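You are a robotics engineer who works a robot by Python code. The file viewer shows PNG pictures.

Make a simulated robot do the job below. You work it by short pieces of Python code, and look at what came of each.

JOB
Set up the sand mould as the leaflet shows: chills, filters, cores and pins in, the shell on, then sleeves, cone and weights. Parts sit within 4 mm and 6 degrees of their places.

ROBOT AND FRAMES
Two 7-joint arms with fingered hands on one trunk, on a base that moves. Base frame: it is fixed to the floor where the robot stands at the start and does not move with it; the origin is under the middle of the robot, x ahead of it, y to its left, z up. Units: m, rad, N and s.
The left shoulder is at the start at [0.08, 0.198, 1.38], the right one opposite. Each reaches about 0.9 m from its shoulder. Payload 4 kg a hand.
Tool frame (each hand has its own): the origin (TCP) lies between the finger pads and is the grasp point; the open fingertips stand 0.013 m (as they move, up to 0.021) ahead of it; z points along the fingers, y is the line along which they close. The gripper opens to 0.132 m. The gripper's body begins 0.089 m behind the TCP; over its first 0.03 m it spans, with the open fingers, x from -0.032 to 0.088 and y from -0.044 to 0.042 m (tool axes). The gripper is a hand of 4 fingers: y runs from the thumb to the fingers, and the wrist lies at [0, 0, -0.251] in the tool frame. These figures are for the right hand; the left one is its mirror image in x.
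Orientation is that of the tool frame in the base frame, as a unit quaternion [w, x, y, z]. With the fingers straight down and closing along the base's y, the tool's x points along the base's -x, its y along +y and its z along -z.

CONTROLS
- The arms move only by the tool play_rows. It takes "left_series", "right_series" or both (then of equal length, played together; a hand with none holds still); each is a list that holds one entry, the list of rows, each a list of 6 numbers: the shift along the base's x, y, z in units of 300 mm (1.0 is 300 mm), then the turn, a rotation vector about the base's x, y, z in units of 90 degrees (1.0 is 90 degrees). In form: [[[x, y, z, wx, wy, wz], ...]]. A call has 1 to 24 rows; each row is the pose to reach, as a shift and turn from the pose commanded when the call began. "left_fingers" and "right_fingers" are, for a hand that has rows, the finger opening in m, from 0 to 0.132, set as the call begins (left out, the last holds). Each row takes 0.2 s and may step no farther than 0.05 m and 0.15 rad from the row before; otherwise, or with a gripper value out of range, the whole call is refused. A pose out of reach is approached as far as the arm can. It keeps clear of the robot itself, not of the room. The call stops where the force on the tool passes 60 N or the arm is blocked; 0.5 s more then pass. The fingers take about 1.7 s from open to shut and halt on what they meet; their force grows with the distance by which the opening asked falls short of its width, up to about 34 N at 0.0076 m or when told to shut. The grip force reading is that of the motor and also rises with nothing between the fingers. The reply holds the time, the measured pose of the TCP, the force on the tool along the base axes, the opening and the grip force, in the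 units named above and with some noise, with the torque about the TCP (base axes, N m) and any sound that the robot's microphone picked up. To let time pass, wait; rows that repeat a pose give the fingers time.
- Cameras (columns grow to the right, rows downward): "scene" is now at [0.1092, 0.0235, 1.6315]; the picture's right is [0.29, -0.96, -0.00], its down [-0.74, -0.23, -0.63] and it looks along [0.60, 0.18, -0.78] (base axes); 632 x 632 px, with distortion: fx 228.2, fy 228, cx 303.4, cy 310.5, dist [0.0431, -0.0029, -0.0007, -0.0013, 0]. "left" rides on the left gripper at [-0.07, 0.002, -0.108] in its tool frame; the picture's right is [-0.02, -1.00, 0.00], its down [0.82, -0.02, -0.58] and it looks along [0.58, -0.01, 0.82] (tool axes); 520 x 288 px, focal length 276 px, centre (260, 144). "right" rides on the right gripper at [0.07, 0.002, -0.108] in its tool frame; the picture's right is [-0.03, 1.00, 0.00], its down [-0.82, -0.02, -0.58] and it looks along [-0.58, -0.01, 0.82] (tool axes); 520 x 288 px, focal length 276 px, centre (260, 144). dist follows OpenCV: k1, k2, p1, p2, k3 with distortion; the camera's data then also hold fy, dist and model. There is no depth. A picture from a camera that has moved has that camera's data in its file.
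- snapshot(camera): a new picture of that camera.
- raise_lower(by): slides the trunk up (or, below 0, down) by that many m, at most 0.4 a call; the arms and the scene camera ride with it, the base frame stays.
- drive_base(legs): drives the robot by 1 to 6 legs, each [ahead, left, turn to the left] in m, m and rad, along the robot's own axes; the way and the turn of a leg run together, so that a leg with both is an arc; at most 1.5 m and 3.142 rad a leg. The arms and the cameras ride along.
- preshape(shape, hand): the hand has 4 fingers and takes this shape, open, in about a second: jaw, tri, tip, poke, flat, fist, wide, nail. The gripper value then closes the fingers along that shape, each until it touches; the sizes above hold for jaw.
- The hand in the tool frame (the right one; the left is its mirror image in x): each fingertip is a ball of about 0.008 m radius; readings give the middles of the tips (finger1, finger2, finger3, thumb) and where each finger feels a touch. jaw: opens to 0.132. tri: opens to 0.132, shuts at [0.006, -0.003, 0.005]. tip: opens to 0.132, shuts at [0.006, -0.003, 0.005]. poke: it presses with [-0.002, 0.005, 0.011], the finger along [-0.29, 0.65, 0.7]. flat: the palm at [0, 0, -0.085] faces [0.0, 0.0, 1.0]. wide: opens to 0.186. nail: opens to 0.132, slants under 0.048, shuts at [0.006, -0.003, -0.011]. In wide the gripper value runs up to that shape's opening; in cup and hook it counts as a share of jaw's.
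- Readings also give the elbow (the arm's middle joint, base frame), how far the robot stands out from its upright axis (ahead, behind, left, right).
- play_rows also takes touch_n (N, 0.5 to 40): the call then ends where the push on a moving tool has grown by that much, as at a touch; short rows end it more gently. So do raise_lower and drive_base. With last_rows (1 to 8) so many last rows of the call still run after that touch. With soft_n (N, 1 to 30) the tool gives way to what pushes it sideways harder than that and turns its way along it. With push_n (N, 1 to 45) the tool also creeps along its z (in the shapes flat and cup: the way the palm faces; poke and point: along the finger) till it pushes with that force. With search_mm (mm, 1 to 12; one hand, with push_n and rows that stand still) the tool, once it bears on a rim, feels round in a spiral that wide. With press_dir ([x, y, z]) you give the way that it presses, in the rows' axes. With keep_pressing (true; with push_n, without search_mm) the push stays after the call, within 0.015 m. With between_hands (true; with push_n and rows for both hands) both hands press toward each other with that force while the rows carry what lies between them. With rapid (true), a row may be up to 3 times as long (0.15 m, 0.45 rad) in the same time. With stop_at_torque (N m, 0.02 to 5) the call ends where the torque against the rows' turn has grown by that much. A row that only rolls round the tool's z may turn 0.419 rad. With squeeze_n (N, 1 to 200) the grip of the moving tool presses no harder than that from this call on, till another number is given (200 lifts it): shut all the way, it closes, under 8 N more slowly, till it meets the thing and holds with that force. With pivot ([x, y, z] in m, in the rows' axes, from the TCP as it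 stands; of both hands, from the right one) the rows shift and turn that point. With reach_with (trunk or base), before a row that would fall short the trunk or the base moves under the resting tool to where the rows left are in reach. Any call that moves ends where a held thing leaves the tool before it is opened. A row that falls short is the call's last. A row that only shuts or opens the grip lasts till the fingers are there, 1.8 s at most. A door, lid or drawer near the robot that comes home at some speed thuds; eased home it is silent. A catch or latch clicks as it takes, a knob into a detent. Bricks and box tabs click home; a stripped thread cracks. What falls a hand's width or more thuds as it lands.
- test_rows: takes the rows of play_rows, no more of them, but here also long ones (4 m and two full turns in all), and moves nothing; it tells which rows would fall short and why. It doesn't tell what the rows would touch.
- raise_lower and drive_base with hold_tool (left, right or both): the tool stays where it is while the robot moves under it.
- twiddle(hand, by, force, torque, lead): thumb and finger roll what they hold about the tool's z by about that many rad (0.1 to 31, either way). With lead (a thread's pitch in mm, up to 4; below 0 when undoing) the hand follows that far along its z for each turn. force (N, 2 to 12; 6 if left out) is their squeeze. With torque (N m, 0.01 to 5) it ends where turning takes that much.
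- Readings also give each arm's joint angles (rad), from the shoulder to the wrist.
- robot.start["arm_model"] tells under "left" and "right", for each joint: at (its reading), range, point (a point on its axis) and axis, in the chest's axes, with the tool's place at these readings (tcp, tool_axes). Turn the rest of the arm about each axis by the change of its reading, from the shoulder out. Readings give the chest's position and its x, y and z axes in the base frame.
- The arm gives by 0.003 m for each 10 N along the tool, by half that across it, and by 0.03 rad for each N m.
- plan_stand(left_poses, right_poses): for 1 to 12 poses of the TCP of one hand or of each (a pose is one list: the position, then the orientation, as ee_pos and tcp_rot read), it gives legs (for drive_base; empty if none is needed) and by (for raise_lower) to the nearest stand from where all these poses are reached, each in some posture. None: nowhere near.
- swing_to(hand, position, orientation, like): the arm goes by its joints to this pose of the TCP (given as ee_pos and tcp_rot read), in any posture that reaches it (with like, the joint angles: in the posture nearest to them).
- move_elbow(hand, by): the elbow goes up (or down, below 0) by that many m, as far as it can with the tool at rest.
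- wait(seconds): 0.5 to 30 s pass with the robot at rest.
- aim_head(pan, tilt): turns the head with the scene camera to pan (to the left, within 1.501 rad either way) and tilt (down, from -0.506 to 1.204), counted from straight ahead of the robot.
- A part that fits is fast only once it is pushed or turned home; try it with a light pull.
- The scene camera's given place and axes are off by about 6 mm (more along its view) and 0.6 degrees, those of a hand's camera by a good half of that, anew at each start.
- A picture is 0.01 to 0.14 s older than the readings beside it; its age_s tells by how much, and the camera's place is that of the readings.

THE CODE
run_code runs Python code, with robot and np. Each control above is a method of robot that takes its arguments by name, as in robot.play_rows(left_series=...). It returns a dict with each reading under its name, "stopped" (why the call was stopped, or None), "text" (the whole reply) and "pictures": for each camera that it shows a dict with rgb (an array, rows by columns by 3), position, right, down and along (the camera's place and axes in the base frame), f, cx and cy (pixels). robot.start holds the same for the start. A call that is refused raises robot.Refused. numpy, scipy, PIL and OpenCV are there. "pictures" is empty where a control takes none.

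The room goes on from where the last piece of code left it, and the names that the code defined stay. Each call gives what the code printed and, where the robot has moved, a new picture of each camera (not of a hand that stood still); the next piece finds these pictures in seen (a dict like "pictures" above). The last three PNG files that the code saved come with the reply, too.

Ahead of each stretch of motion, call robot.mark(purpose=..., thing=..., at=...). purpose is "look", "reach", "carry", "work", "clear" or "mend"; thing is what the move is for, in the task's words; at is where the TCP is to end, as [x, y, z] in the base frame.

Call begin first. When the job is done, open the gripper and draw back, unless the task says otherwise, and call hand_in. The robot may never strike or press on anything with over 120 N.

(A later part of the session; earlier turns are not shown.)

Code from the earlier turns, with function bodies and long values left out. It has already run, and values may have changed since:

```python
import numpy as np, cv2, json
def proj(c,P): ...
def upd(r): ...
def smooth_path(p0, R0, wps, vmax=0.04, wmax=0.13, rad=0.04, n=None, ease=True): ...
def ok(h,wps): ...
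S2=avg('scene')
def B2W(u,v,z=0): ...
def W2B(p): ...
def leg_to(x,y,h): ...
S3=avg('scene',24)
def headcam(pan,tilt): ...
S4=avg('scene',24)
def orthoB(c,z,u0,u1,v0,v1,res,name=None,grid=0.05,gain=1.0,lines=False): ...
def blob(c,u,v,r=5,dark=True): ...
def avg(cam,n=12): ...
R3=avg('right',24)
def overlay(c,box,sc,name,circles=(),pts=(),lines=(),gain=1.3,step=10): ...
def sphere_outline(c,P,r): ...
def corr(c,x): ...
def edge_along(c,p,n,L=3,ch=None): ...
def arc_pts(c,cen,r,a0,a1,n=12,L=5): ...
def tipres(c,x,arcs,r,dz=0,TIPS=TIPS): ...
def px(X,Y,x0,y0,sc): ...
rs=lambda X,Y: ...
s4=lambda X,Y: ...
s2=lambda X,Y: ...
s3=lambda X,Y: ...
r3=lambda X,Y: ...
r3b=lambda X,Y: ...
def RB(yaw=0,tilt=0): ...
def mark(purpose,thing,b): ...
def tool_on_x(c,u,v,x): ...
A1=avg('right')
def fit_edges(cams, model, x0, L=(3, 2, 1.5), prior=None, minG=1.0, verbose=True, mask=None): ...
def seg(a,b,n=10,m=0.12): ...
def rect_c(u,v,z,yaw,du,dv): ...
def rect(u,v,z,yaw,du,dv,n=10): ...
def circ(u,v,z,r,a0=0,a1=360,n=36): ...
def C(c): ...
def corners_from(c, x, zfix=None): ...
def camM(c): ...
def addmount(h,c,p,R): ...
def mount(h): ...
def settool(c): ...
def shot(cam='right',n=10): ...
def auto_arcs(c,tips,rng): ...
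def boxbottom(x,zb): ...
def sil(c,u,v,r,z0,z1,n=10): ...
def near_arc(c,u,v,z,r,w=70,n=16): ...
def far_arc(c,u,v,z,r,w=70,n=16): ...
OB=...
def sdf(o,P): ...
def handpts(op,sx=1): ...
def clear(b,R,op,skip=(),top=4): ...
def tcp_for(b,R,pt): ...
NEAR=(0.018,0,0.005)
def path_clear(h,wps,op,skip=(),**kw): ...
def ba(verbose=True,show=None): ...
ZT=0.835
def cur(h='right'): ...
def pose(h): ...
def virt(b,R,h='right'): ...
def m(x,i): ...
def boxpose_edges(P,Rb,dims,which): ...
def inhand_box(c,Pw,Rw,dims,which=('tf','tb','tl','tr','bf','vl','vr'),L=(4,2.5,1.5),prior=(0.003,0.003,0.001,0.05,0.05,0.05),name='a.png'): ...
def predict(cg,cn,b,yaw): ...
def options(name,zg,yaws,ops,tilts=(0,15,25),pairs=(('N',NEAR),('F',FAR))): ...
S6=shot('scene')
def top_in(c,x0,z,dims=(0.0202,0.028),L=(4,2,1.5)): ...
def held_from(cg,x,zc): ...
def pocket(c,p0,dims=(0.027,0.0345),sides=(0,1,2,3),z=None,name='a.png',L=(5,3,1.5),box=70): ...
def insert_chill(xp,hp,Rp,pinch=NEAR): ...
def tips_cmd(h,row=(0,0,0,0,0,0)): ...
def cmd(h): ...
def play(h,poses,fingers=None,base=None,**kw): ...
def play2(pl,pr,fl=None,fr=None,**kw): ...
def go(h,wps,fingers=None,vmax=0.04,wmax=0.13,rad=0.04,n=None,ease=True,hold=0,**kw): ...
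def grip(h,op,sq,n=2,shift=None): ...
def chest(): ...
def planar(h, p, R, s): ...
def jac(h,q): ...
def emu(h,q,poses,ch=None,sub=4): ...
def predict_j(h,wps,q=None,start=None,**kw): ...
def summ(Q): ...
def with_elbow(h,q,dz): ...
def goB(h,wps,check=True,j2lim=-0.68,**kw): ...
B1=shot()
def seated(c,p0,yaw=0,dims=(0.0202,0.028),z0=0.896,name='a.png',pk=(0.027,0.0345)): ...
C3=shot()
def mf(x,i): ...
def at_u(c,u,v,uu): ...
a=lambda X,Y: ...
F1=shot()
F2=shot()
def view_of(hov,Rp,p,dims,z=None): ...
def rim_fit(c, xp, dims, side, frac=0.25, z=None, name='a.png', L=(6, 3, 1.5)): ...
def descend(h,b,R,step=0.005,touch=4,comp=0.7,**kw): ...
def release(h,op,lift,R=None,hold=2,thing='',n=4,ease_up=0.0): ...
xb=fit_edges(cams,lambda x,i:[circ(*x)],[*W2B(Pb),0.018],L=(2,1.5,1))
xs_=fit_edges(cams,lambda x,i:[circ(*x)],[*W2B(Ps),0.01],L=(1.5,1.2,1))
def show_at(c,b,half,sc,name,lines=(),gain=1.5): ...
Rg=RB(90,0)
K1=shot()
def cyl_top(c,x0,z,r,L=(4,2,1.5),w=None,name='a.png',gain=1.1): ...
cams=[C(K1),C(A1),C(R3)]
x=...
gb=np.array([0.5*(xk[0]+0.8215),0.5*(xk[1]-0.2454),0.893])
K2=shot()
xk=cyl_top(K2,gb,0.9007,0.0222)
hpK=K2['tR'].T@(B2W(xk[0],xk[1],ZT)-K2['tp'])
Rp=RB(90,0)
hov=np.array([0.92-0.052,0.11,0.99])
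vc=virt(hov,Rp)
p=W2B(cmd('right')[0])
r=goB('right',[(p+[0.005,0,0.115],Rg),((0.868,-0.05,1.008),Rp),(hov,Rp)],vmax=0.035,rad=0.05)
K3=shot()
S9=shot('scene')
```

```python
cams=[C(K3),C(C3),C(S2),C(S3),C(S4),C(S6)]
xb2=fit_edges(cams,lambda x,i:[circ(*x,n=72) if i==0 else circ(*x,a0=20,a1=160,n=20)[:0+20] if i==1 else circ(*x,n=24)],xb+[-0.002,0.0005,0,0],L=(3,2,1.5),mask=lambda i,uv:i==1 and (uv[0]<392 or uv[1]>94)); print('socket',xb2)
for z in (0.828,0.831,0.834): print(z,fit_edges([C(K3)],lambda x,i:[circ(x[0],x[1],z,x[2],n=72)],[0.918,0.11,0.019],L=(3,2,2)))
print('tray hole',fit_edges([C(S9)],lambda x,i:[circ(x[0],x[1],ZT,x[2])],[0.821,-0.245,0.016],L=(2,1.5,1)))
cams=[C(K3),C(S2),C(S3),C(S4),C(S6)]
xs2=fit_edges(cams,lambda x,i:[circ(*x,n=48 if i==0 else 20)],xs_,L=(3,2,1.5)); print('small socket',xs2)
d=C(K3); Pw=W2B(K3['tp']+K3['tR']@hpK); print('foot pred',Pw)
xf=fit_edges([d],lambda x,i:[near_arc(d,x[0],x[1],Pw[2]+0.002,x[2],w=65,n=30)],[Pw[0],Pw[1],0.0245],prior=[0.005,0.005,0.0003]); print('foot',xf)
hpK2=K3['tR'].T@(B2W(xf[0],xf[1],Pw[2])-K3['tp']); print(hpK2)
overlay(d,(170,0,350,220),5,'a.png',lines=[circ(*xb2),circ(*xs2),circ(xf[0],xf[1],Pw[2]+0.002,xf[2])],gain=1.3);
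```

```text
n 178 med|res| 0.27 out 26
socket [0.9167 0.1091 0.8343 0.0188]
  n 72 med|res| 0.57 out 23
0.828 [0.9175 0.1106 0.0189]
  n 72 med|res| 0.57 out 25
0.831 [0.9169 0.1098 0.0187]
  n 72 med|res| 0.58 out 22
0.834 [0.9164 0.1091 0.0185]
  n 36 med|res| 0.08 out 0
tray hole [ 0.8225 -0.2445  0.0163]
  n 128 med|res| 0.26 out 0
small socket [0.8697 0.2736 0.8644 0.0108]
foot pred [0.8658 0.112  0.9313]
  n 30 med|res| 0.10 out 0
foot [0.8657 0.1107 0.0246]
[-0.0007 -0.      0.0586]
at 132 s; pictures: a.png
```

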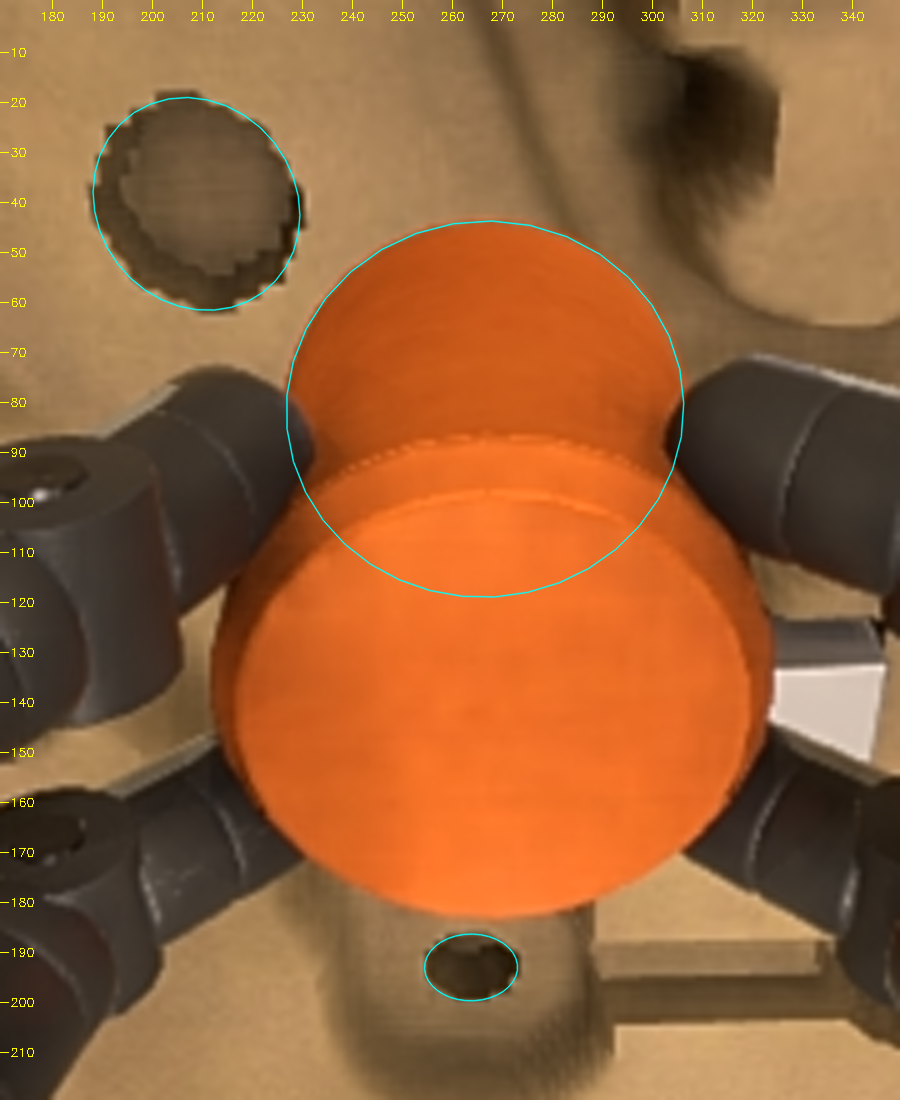

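```python
hpK=hpK2
fin=tcp_for((0.917,0.1094,0.833),Rp,hpK); print(fin)
r=goB('right',[(fin+[0,0,0.075],Rp),(fin+[0,0,0.028],Rp)],vmax=0.022,rad=0.03)
K4=shot(); show_at(K4,(0.917,0.1094,0.833),60,6,'a.png',[circ(*xb2)])
r=descend('right',fin+[0,0,-0.005],Rp,step=0.005,touch=6)
```

```text
[0.917  0.1087 0.8916]
  pred j2min 0.13 j3 0.37..0.66 j4min 1.00 |j5|max 2.42 |j6|max 2.48 j7 -0.46..-0.26 end [-0.47  0.34  0.37  1.    2.42  2.11 -0.26]
right t 133.3 p [0.8958 0.2223 0.9206] z [ 0.0005 -0.0014 -1.    ] yaw 97.4 F [-0.3, 0.9, -2.6] T [-0.01, 0.0, -0.01] w 0.0344 gf 16.3 stop None
  bench [0.9167 0.108  0.9206] aim [0.917  0.1087 0.9196] q [-0.471, 0.33, 0.38, 1.009, 2.409, 2.126, -0.265]
  track err mm [-0.3 -0.7  0.6]
right t 135.0 p [0.8959 0.2228 0.888 ] z [ 0.0043 -0.0007 -1.    ] yaw 97.3 F [2.9, 0.4, 2.0] T [-0.01, -0.05, -0.01] w 0.034 gf 15.6 stop None
  at [0.9168 0.1085 0.888 ] aim [0.917  0.1087 0.8866]
at 135 s; pictures: scene, right, a.png
```

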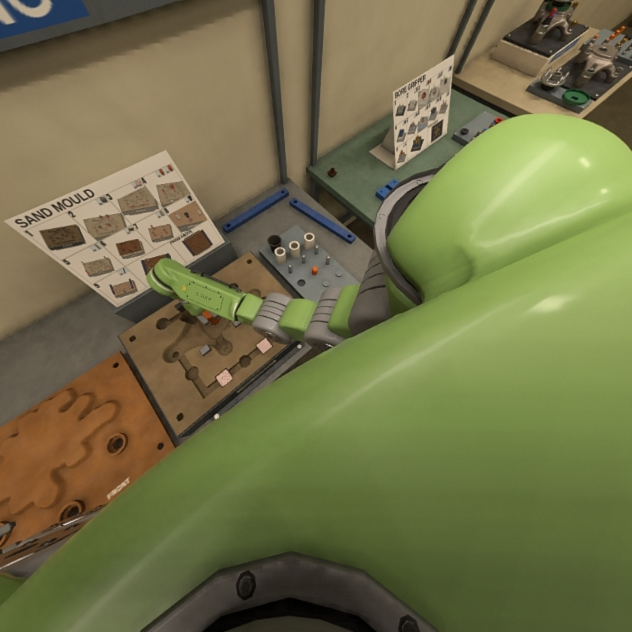

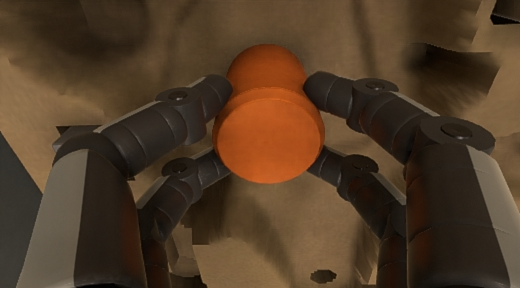

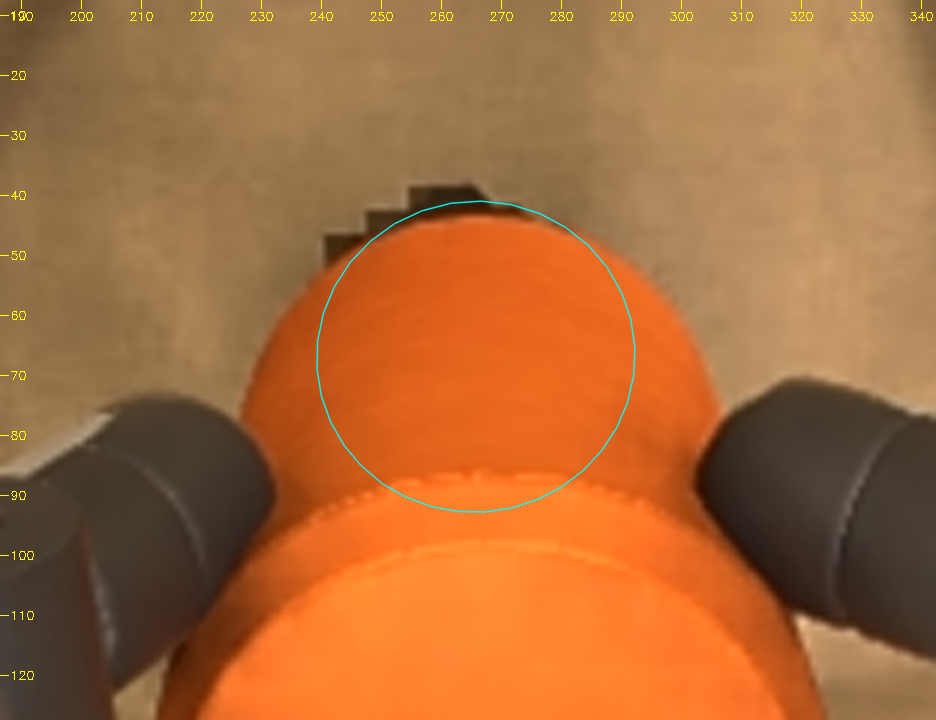

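```python
r=release('right',0.054,(0,-0.01,0.065),thing='big core',hold=3,n=6)
K5=shot(); d=C(K5)
x=fit_edges([d],lambda x,i:[circ(x[0],x[1],x[2],0.0222)],[0.917,0.109,0.895],L=(3,2,1.5)); print('top',x)
xf=fit_edges([d],lambda y,i:[near_arc(d,y[0],y[1],0.831,0.0246,w=65,n=30)],[0.917,0.109]); print('foot',xf)
overlay(d,(170,0,350,160),5,'a.png',lines=[circ(*x,0.0222),circ(*xf,0.831,0.0246)],gain=1.3)
del OB['bc']
for yw,t in ((90,20),(90,10),(60,20),(0,20)):
    R=RB(yw,t); b=tcp_for((0.823,-0.3173,0.862),R,NEAR); print(yw,t,clear(b,R,0.034,('sc',),3))
cams=[C(F1),C(F2),C(R3),C(B1)]
xsc=fit_edges(cams,lambda x,i:sil(cams[i],x[0],x[1],x[2],0.84,0.862)+[near_arc(cams[i],x[0],x[1],x[3],x[2])],[0.823,-0.3173,0.0115,0.837]); print('small core',xsc)
xst=fit_edges(cams,lambda x,i:[far_arc(cams[i],*x,w=80),near_arc(cams[i],*x,w=50)],[xsc[0],xsc[1],0.868,0.009],L=(2,1.5,1)); print(xst)
show_at(F2,(xsc[0],xsc[1],0.855),50,8,'b.png',[circ(*xst),circ(xsc[0],xsc[1],xsc[3],xsc[2])],gain=1.1)
```

```text
right t 138.9 p [0.8969 0.2124 0.9521] z [-0.0016  0.0046 -1.    ] yaw 97.2 F [0.0, 0.6, 0.2] T [-0.01, -0.04, -0.01] w 0.0535 gf 0.0 stop None
  n 36 med|res| 0.17 out 2
top [0.918  0.1097 0.8965]
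  n 30 med|res| 0.12 out 0
foot [0.9178 0.1093]
90 20 [('p3', 11.2), ('tray', 16.5), ('p4', 37.3)]
90 10 [('p3', 10.2), ('tray', 16.5), ('p4', 32.4)]
60 20 [('p3', 7.6), ('tray', 16.5), ('p2', 33.2)]
0 20 [('p1', 12.4), ('tray', 16.5), ('p3', 27.2)]
  n 125 med|res| 0.30 out 19
small core [ 0.8233 -0.3159  0.0118  0.8335]
  n 117 med|res| 0.52 out 9
[ 0.8228 -0.3165  0.8671  0.0094]
at 139 s; pictures: scene, right, a.png, b.png
```

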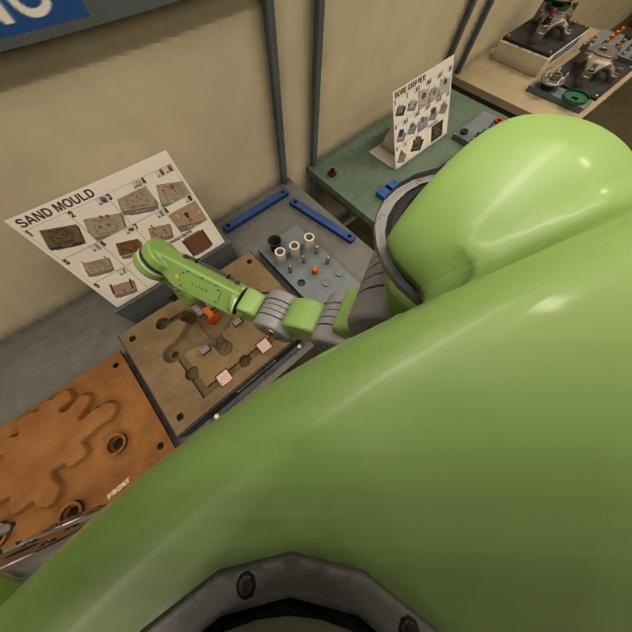

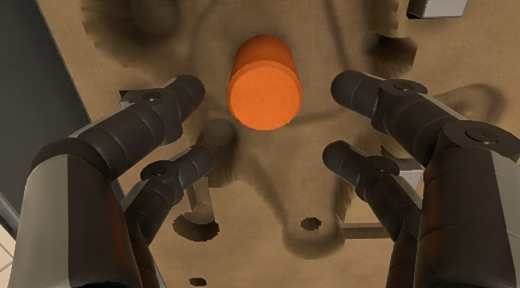

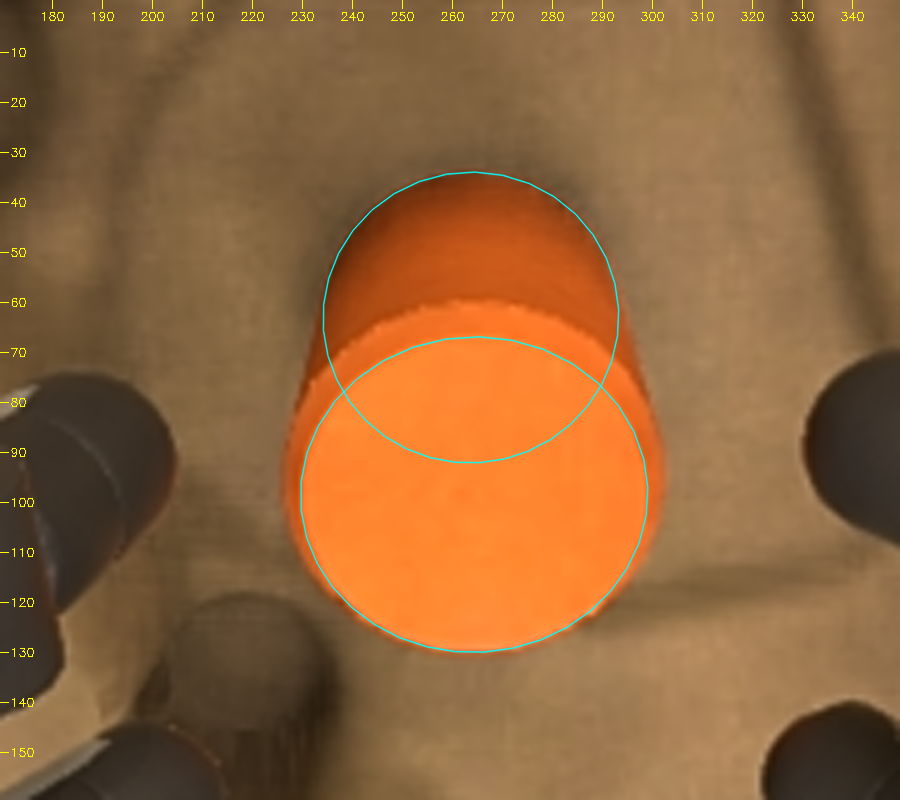

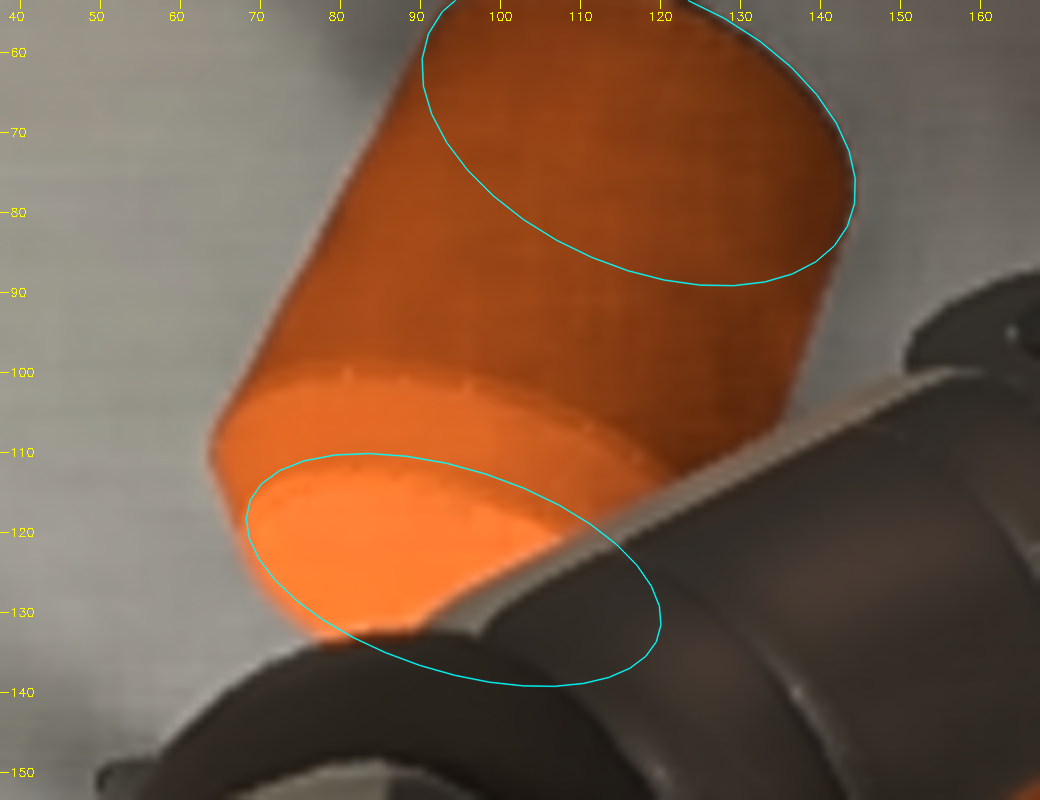

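```python
Rg=RB(90,20); gs=tcp_for((0.823,-0.3163,0.861),Rg,NEAR)
mark('reach','small core',gs)
w=[((0.86,-0.12,0.985),RB(90,8)),((0.823,-0.29,0.965),Rg),(gs+[0,-0.016,0.045],Rg)]
print(path_clear('right',w,0.036,rad=0.06))
r=goB('right',w,fingers=0.036,vmax=0.04,rad=0.06)
M1=shot(); d=C(M1)
def cyl_fit(c,x0,r,z0,z1,rt=None,zt=None,foot=True,L=(4,2,1.5),name='a.png',gain=1.1,zs=None):
    d=C(c); zs=(z0+0.004,z1) if zs is None else zs
    def mk(x,i):
        o=sil(d,x[0],x[1],r,*zs)
        if foot: o.append(near_arc(d,x[0],x[1],z0,r,60))
        if rt: o.append(far_arc(d,x[0],x[1],zt,rt,60))
        return o
    x=fit_edges([d],mk,x0[:2],L=L); print('  axis',x); uv=proj(d,B2W(x[0],x[1],0.5*(z0+z1)))[0]
    if name: overlay(d,(uv[0]-90,uv[1]-70,uv[0]+90,uv[1]+80),5,name,lines=mk(x,0),gain=gain)
    return x
xm=cyl_fit(M1,[0.823,-0.3163],0.0118,0.8345,0.862,0.009,0.8675)
```

```text
[('sc', 32.7), ('p3', 38.1), ('p1', 51.3), ('mould', 51.4)]
  pred j2min -0.23 j3 0.52..0.91 j4min 0.94 |j5|max 2.50 |j6|max 2.63 j7 -1.60..-0.43 end [ 0.68  0.05  0.68  0.94  2.5   2.42 -1.55]
right t 141.9 p [ 0.8565 -0.2137  0.9177] z [-0.0425  0.342  -0.9387] yaw 97.2 F [0.7, 0.3, 0.2] T [-0.04, 0.01, 0.03] w 0.0352 gf 0.0 stop None
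  bench [ 0.8228 -0.3196  0.9177] aim [ 0.823  -0.3171  0.9169] q [0.684, 0.044, 0.689, 0.942, 2.498, 2.428, -1.555]
  n 52 med|res| 0.33 out 9
  axis [ 0.8241 -0.3174]
at 142 s; pictures: scene, right, a.png
```

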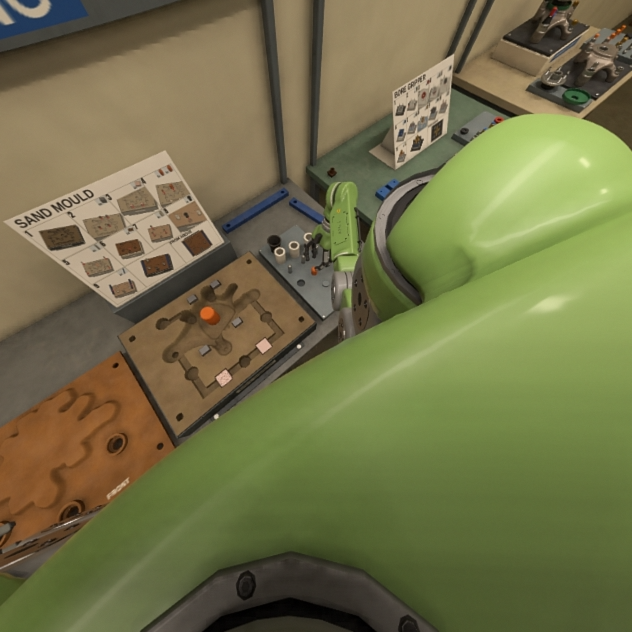

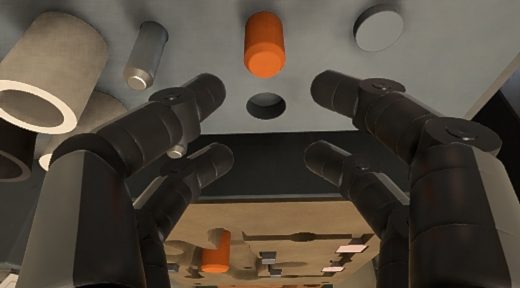

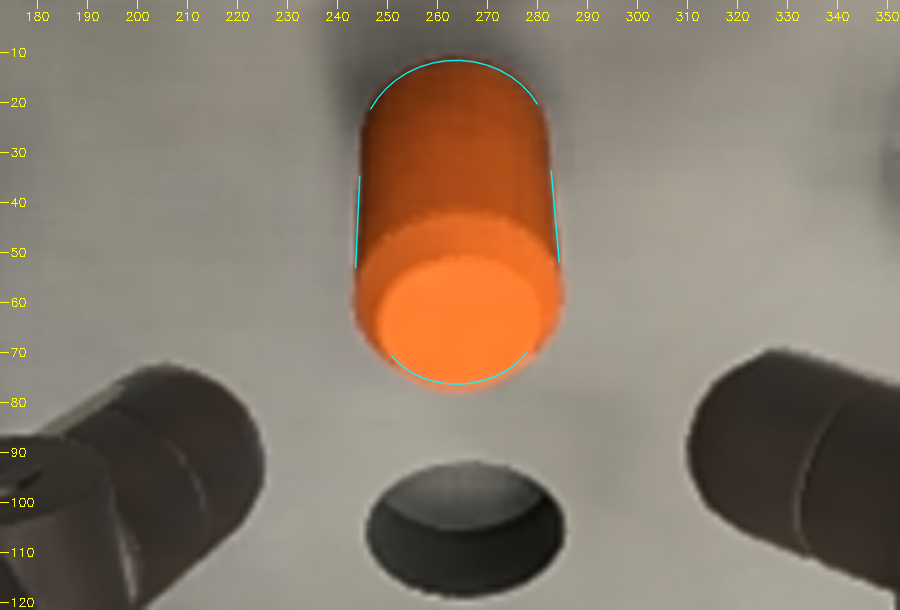

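```python
gs=tcp_for((0.8237,-0.3166,0.8612),Rg,NEAR)
r=goB('right',[(gs,Rg)],vmax=0.014)
M2=shot(); xm=cyl_fit(M2,[0.8237,-0.317],0.0118,0.8345,0.862,0.009,0.8685,name=None)
pin_=W2B(M2['tp']+M2['tR']@np.array(NEAR)); print('pinch',pin_)
sh_=B2W(xm[0]-pin_[0],xm[1]-pin_[1],0); print(sh_)
r=grip('right',0.012,12,shift=sh_ if np.linalg.norm(sh_)>0.0007 else None)
M3=shot(); xm=cyl_fit(M3,xm,0.0118,0.8345,0.862,0.009,0.8685,zs=(0.838,0.85))
hpM=M3['tR'].T@(B2W(xm[0],xm[1],0.8345)-M3['tp']); print(hpM)
```

```text
pred j2min 0.05 j3 0.55..0.66 j4min 0.95 |j5|max 2.63 |j6|max 2.39 j7 -1.52..-1.42 end [ 0.65  0.07  0.55  0.95  2.63  2.23 -1.42]
right t 143.2 p [ 0.854  -0.196   0.8718] z [-0.0442  0.3408 -0.9391] yaw 97.2 F [-0.1, -0.2, -0.1] T [-0.03, 0.01, -0.06] w 0.0352 gf 0.1 stop None
  bench [ 0.8226 -0.3018  0.8718] aim [ 0.8237 -0.3014  0.8721] q [0.653, 0.068, 0.555, 0.953, 2.623, 2.239, -1.426]
  n 52 med|res| 0.15 out 1
  axis [ 0.8226 -0.3169]
pinch [ 0.8226 -0.3169  0.8609]
[-0.  0.  0.]
right t 144.5 p [ 0.854  -0.1964  0.8719] z [-0.0426  0.3397 -0.9396] yaw 97.2 F [0.3, 0.1, -0.4] T [0.01, -0.01, 0.0] w 0.0186 gf 10.0 stop None
  tips [[0.0183, 0.0171, 0.0045], [-0.018, 0.0058, 0.0018], [-0.0172, -0.0063, 0.0005], [0.0177, -0.0177, 0.0048]] touch [[0.0175, 0.0115, 0.0048], None, None, [0.0166, -0.0119, 0.0052]]
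  n 52 med|res| 0.17 out 0
  axis [ 0.8227 -0.3166]
[ 0.0263 -0.0002  0.0302]
at 145 s; pictures: scene, right, a.png
```

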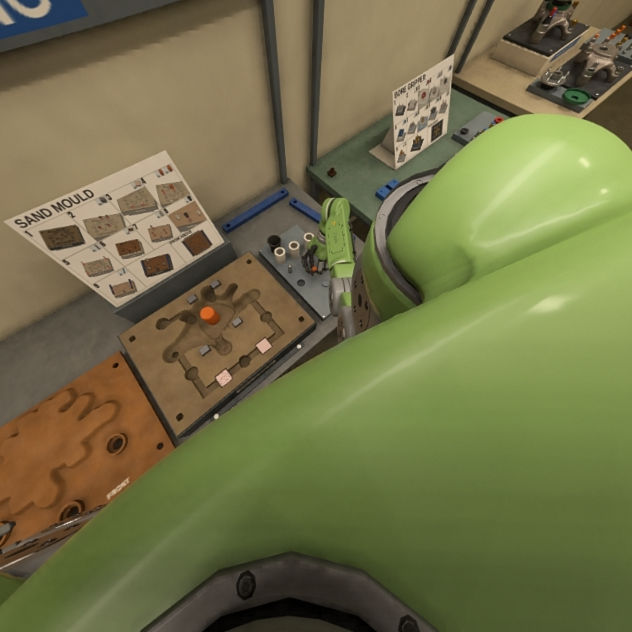

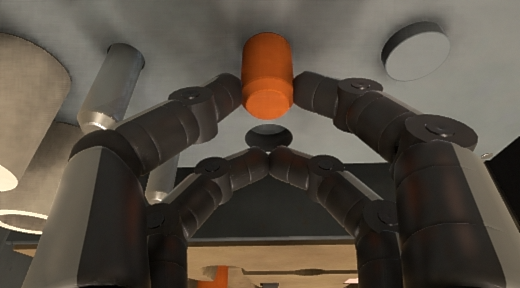

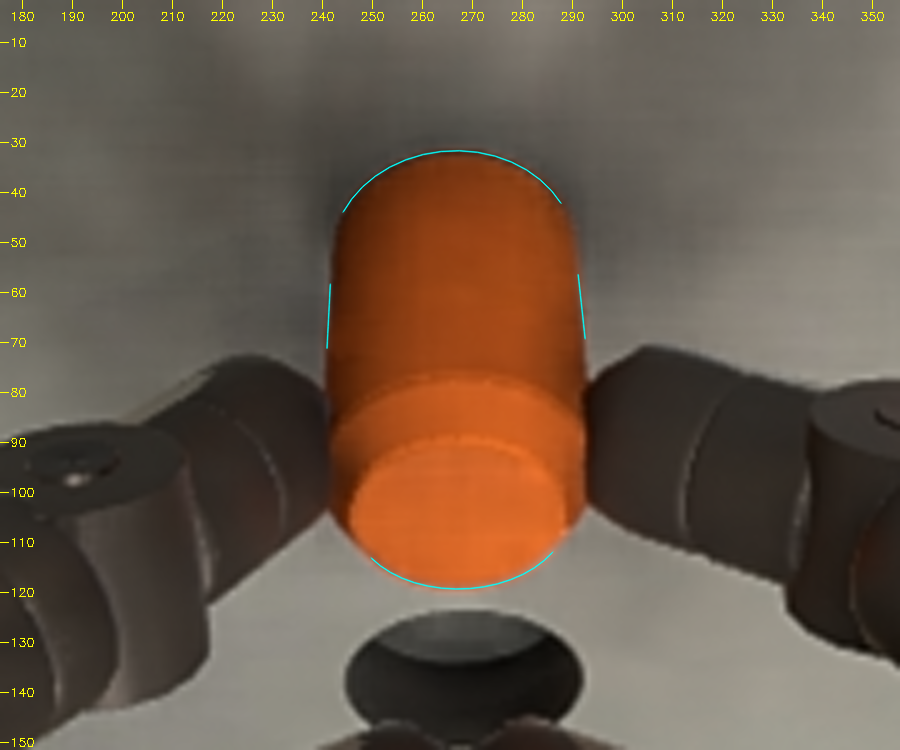

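```python
Rp=RB(90,20)
fin=tcp_for((0.8697,0.2736,0.8644),Rp,hpM); print(fin)
hov=fin+[-0.035,-0.025,0.056]; print(np.round(proj(virt(hov,Rp),circ(0.87,0.274,0.8644,0.011,n=5))).tolist())
mark('carry','small core to its socket',fin)
p=W2B(cmd('right')[0])
r=goB('right',[(p+[0,0,0.028],Rg)],vmax=0.01,ease=False)
r=goB('right',[(p+[0,0.01,0.115],Rg),((0.835,0.12,0.99),Rp),(hov,Rp)],vmax=0.04,rad=0.05)
M4=shot(); d=C(M4)
xs3=fit_edges([d],lambda x,i:[circ(x[0],x[1],0.8644,x[2],n=60)],[0.8697,0.2736,0.0108],L=(5,3,2)); print(xs3)
Pw=W2B(M4['tp']+M4['tR']@hpM)
overlay(d,(150,0,350,130),6,'a.png',lines=[circ(xs3[0],xs3[1],0.8644,xs3[2]),circ(*Pw,0.0118)],gain=1.4);
```

```text
[0.8695 0.288  0.9018]
[[197.0, 35.0], [216.0, 48.0], [229.0, 34.0], [210.0, 19.0], [197.0, 35.0]]
  pred j2min 0.03 j3 0.58..0.64 j4min 0.96 |j5|max 2.60 |j6|max 2.35 j7 -1.47..-1.44 end [ 0.65  0.03  0.64  0.98  2.55  2.35 -1.47]
right t 145.7 p [ 0.8544 -0.1968  0.9011] z [-0.0406  0.3385 -0.9401] yaw 97.3 F [0.4, 0.5, -0.3] T [0.04, 0.01, -0.03] w 0.0183 gf 11.9 stop None
  bench [ 0.8229 -0.3026  0.9011] aim [ 0.8236 -0.3015  0.9   ] q [0.654, 0.024, 0.644, 0.981, 2.548, 2.358, -1.485]
  pred j2min -0.30 j3 0.35..1.00 j4min 0.99 |j5|max 2.76 |j6|max 2.73 j7 -1.64..0.07 end [-0.68  0.25  0.35  1.25  2.76  1.98  0.07]
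right t 149.8 p [0.7938 0.3648 0.9577] z [-0.0444  0.3397 -0.9395] yaw 97.0 F [0.0, -0.3, -0.7] T [0.02, -0.02, 0.0] w 0.0182 gf 12.2 stop None
  bench [0.8333 0.2622 0.9577] aim [0.8345 0.263  0.9578] q [-0.681, 0.213, 0.405, 1.218, 2.77, 1.967, 0.08]
  n 60 med|res| 0.42 out 10
[0.8702 0.2738 0.0111]
at 150 s; pictures: scene, right, a.png
```

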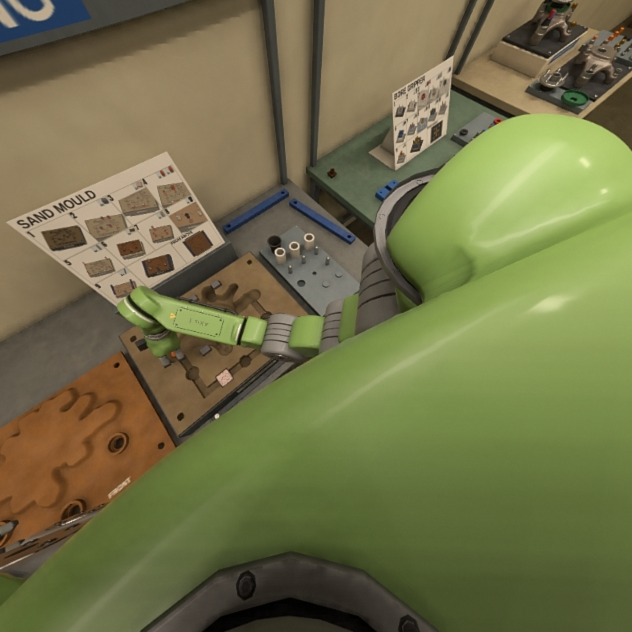

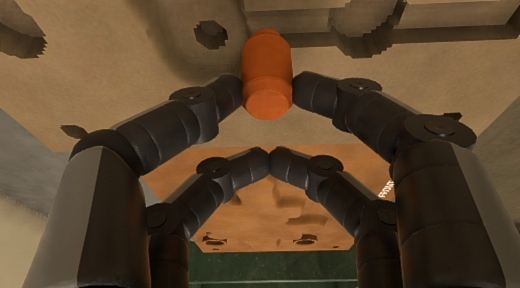

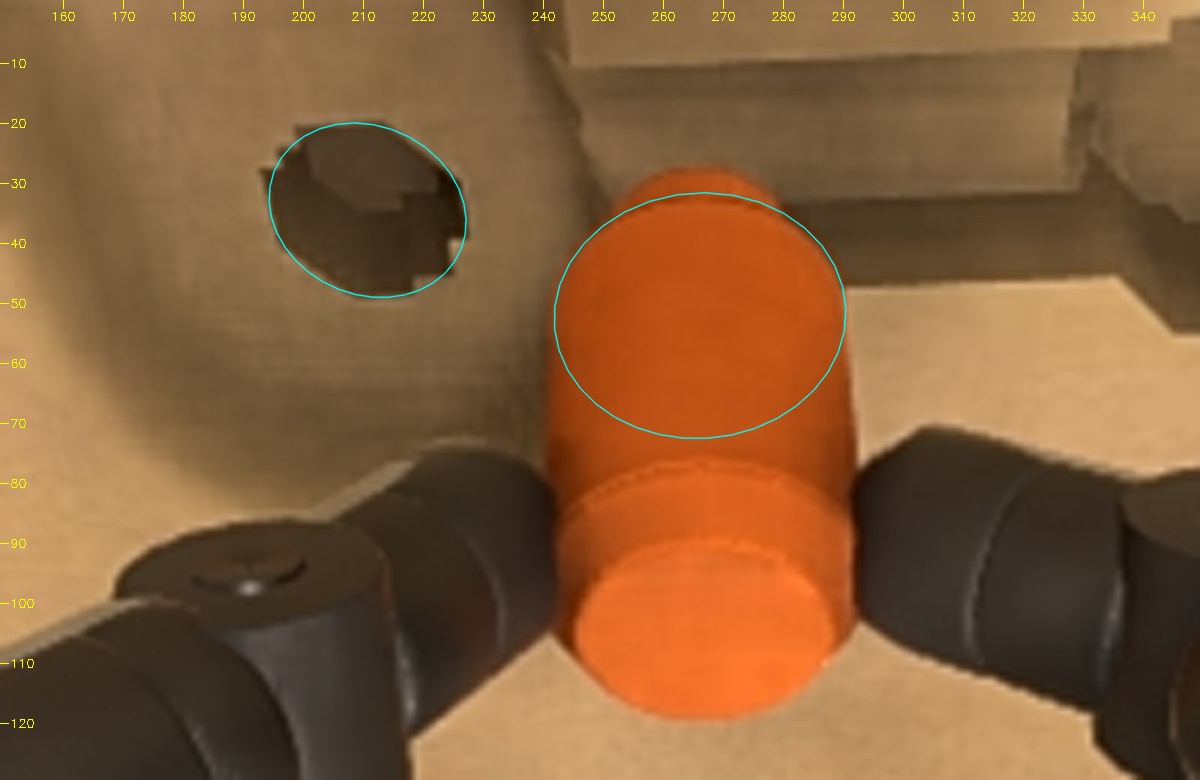

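```python
xs3=np.array([0.8701,0.2738])
for yw in (90,105,120,75,60):
    R=RB(yw,20); f=tcp_for((xs3[0],xs3[1],0.8644),R,hpM); w=[(f+[0,0,0.045],R),(f+[0,0,-0.004],R)]
    print(yw,summ(predict_j('right',w)),ok('right',smooth_path(*pose('right'),[(B2W(*a),b) for a,b in w],n=12))[1][:140].split('\n')[0])
```

```text
90 j2min 0.22 j3 -0.16..0.40 j4min 1.02 |j5|max 2.86 |j6|max 1.96 j7 0.08..0.13 end [-0.68  0.58 -0.16  1.26  2.86  1.76  0.13] right hand would fall short: row 9, 10, 11, 12 (row 9: joint 5 at its end (1 is at the shoulder); short by 0.005 m and 0.0 rad; another post
105 j2min 0.22 j3 -0.18..0.40 j4min 0.96 |j5|max 2.86 |j6|max 1.96 j7 -0.19..0.07 end [-0.66  0.6  -0.12  1.19  2.86  1.86 -0.19] right hand would fall short: row 9, 10, 11, 12 (row 9: joint 5 at its end (1 is at the shoulder); short by 0.007 m and 0.0 rad; another post
120 j2min 0.22 j3 -0.14..0.40 j4min 0.85 |j5|max 2.86 |j6|max 1.97 j7 -0.49..0.06 end [-0.65  0.68 -0.14  1.08  2.86  1.92 -0.49] right hand would fall short: row 10, 11, 12 (row 10: joint 5 at its end (1 is at the shoulder); short by 0.012 m and 0.0 rad; another postur
75 j2min 0.21 j3 -0.10..0.40 j4min 1.03 |j5|max 2.86 |j6|max 1.96 j7 0.09..0.46 end [-0.7   0.54 -0.1   1.2   2.86  1.62  0.46] every row is in reach
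60 j2min 0.21 j3 0.21..0.40 j4min 1.05 |j5|max 2.80 |j6|max 1.96 j7 0.09..0.79 end [-0.74  0.37  0.21  1.05  2.8   1.54  0.79] every row is in reach
at 150 s; pictures: scene
```

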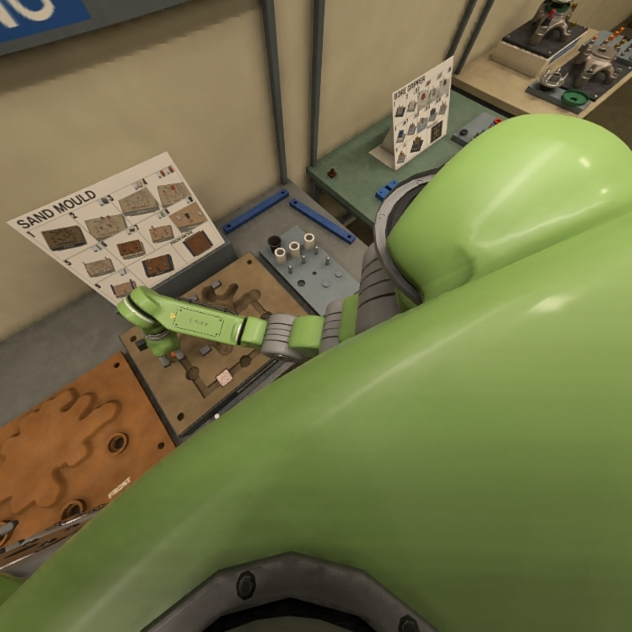

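```python
Rp=RB(55,20); fin=tcp_for((xs3[0],xs3[1],0.8644),Rp,hpM)
r=goB('right',[(fin+[0,0,0.048],Rp),(fin+[0,0,0.021],Rp)],vmax=0.018,wmax=0.11,rad=0.015)
M5=shot(); d=C(M5); Pw=W2B(M5['tp']+M5['tR']@hpM); print('foot',Pw)
xs4=fit_edges([d],lambda x,i:[near_arc(d,x[0],x[1],0.8644,0.011,w=75,n=30)],xs3,L=(5,3,2)); print(xs4)
overlay(d,(200,0,340,110),8,'a.png',lines=[circ(xs3[0],xs3[1],0.8644,0.011),circ(*Pw,0.0118),circ(Pw[0],Pw[1],Pw[2]-0.012,0.0075)],gain=1.6);
```

```text
pred j2min 0.22 j3 0.25..0.39 j4min 1.11 |j5|max 2.77 |j6|max 1.94 j7 0.15..0.86 end [-0.75  0.34  0.25  1.11  2.73  1.64  0.86]
right t 152.1 p [0.8352 0.3929 0.9246] z [ 0.1537  0.3014 -0.9411] yaw 61.9 F [0.2, 0.8, 1.0] T [0.01, 0.02, 0.01] w 0.0182 gf 12.4 stop None
  bench [0.878  0.2848 0.9246] aim [0.8782 0.2857 0.9228] q [-0.749, 0.337, 0.26, 1.115, 2.724, 1.646, 0.864]
foot [0.8696 0.2729 0.8872]
  n 30 med|res| 0.45 out 9
[0.871 0.275]
at 152 s; pictures: scene, right, a.png
```

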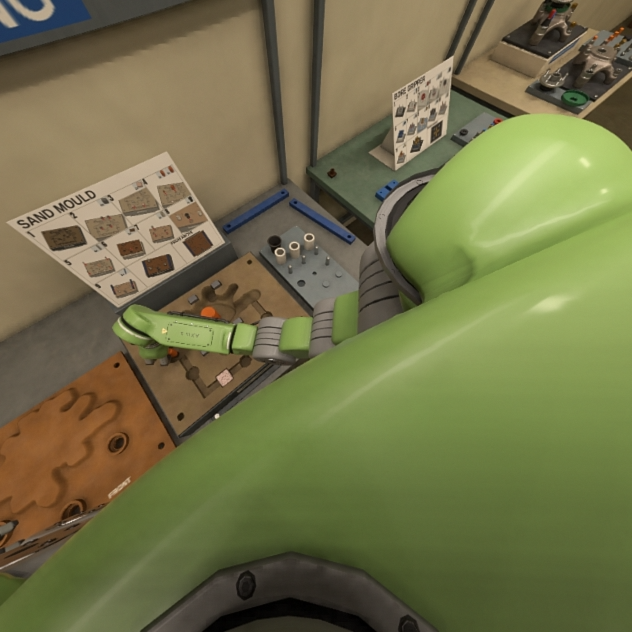

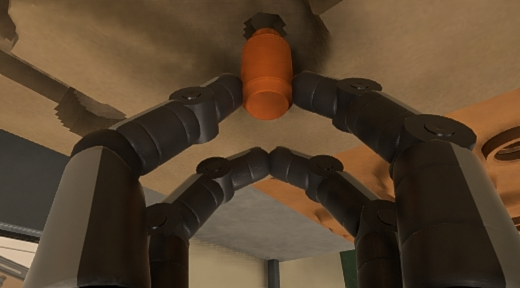

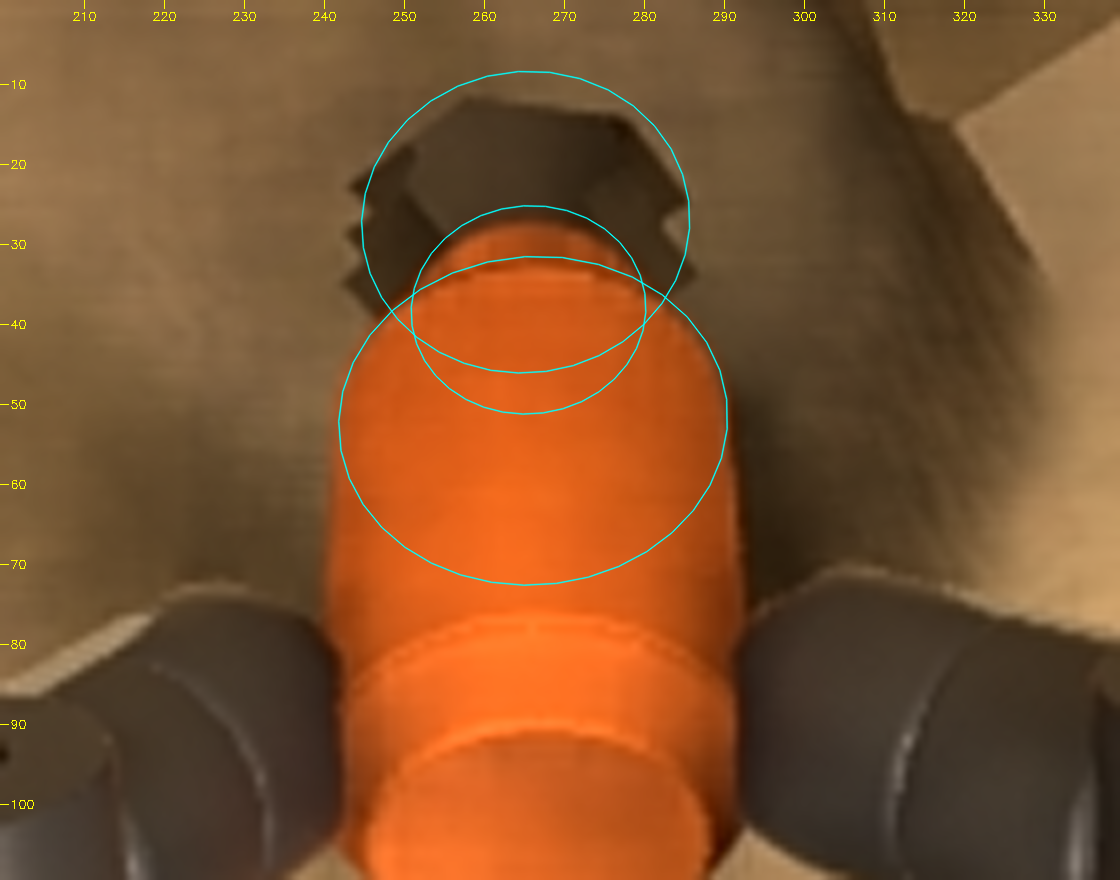

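```python
fin=tcp_for((0.8706,0.2745,0.8644),Rp,hpM)
r=descend('right',fin+[0,0,-0.004],Rp,step=0.004,touch=4)
print(W2B(pose('right')[0])-fin)
```

```text
track err mm [-0.3 -0.7  2.1]
right t 154.4 p [0.8357 0.3956 0.9025] z [ 0.164   0.3009 -0.9395] yaw 62.2 F [0.3, 0.5, 0.3] T [0.04, 0.03, 0.0] w 0.0182 gf 11.9 stop stopped in row 8 (right hand): the force on the tool changed by as much as was asked; the commanded pose now lies on the row's line, as far along as the tool got
  at [0.8788 0.2874 0.9025] aim [0.8787 0.2864 0.8978]
[0.0001 0.001  0.0006]
at 154 s; pictures: scene, right
```

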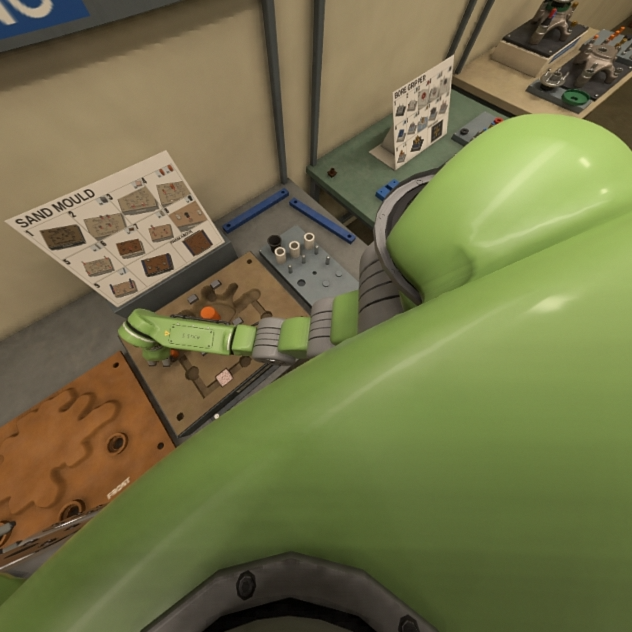

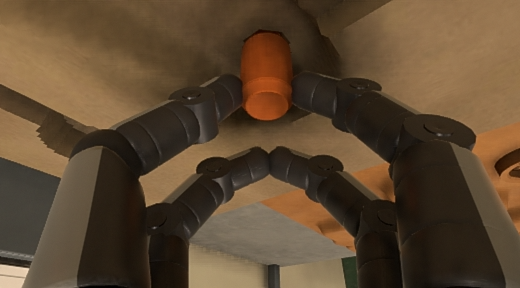

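```python
r=release('right',0.032,(-0.01,-0.015,0.06),thing='small core',hold=3,n=6,ease_up=0.002)
M6=shot(); d=C(M6)
def mk(x,i): return sil(d,x[0],x[1],0.0118,x[2]-0.028,x[2]-0.007)+[near_arc(d,x[0],x[1],x[2]-0.0335,0.0118,60),circ(x[0],x[1],x[2],0.009)]
x=fit_edges([d],mk,[0.8706,0.2745,0.897],L=(4,2,1.5)); print(x)
show_at(M6,(x[0],x[1],0.88),55,7,'a.png',mk(x,0))
d=C(M1); x1=fit_edges([d],mk,[0.8238,-0.317,0.868],L=(4,2,1.5)); print('same fit on the tray',x1)
```

```text
right t 156.5 p [0.8275 0.3779 0.9622] z [ 0.1658  0.3027 -0.9385] yaw 62.2 F [0.7, -0.3, 0.5] T [-0.01, 0.0, 0.0] w 0.0321 gf 0.1 stop None
  n 67 med|res| 0.20 out 2
[0.8711 0.2738 0.898 ]
  n 72 med|res| 0.16 out 3
same fit on the tray [ 0.824  -0.3189  0.87  ]
at 157 s; pictures: scene, right, a.png
```

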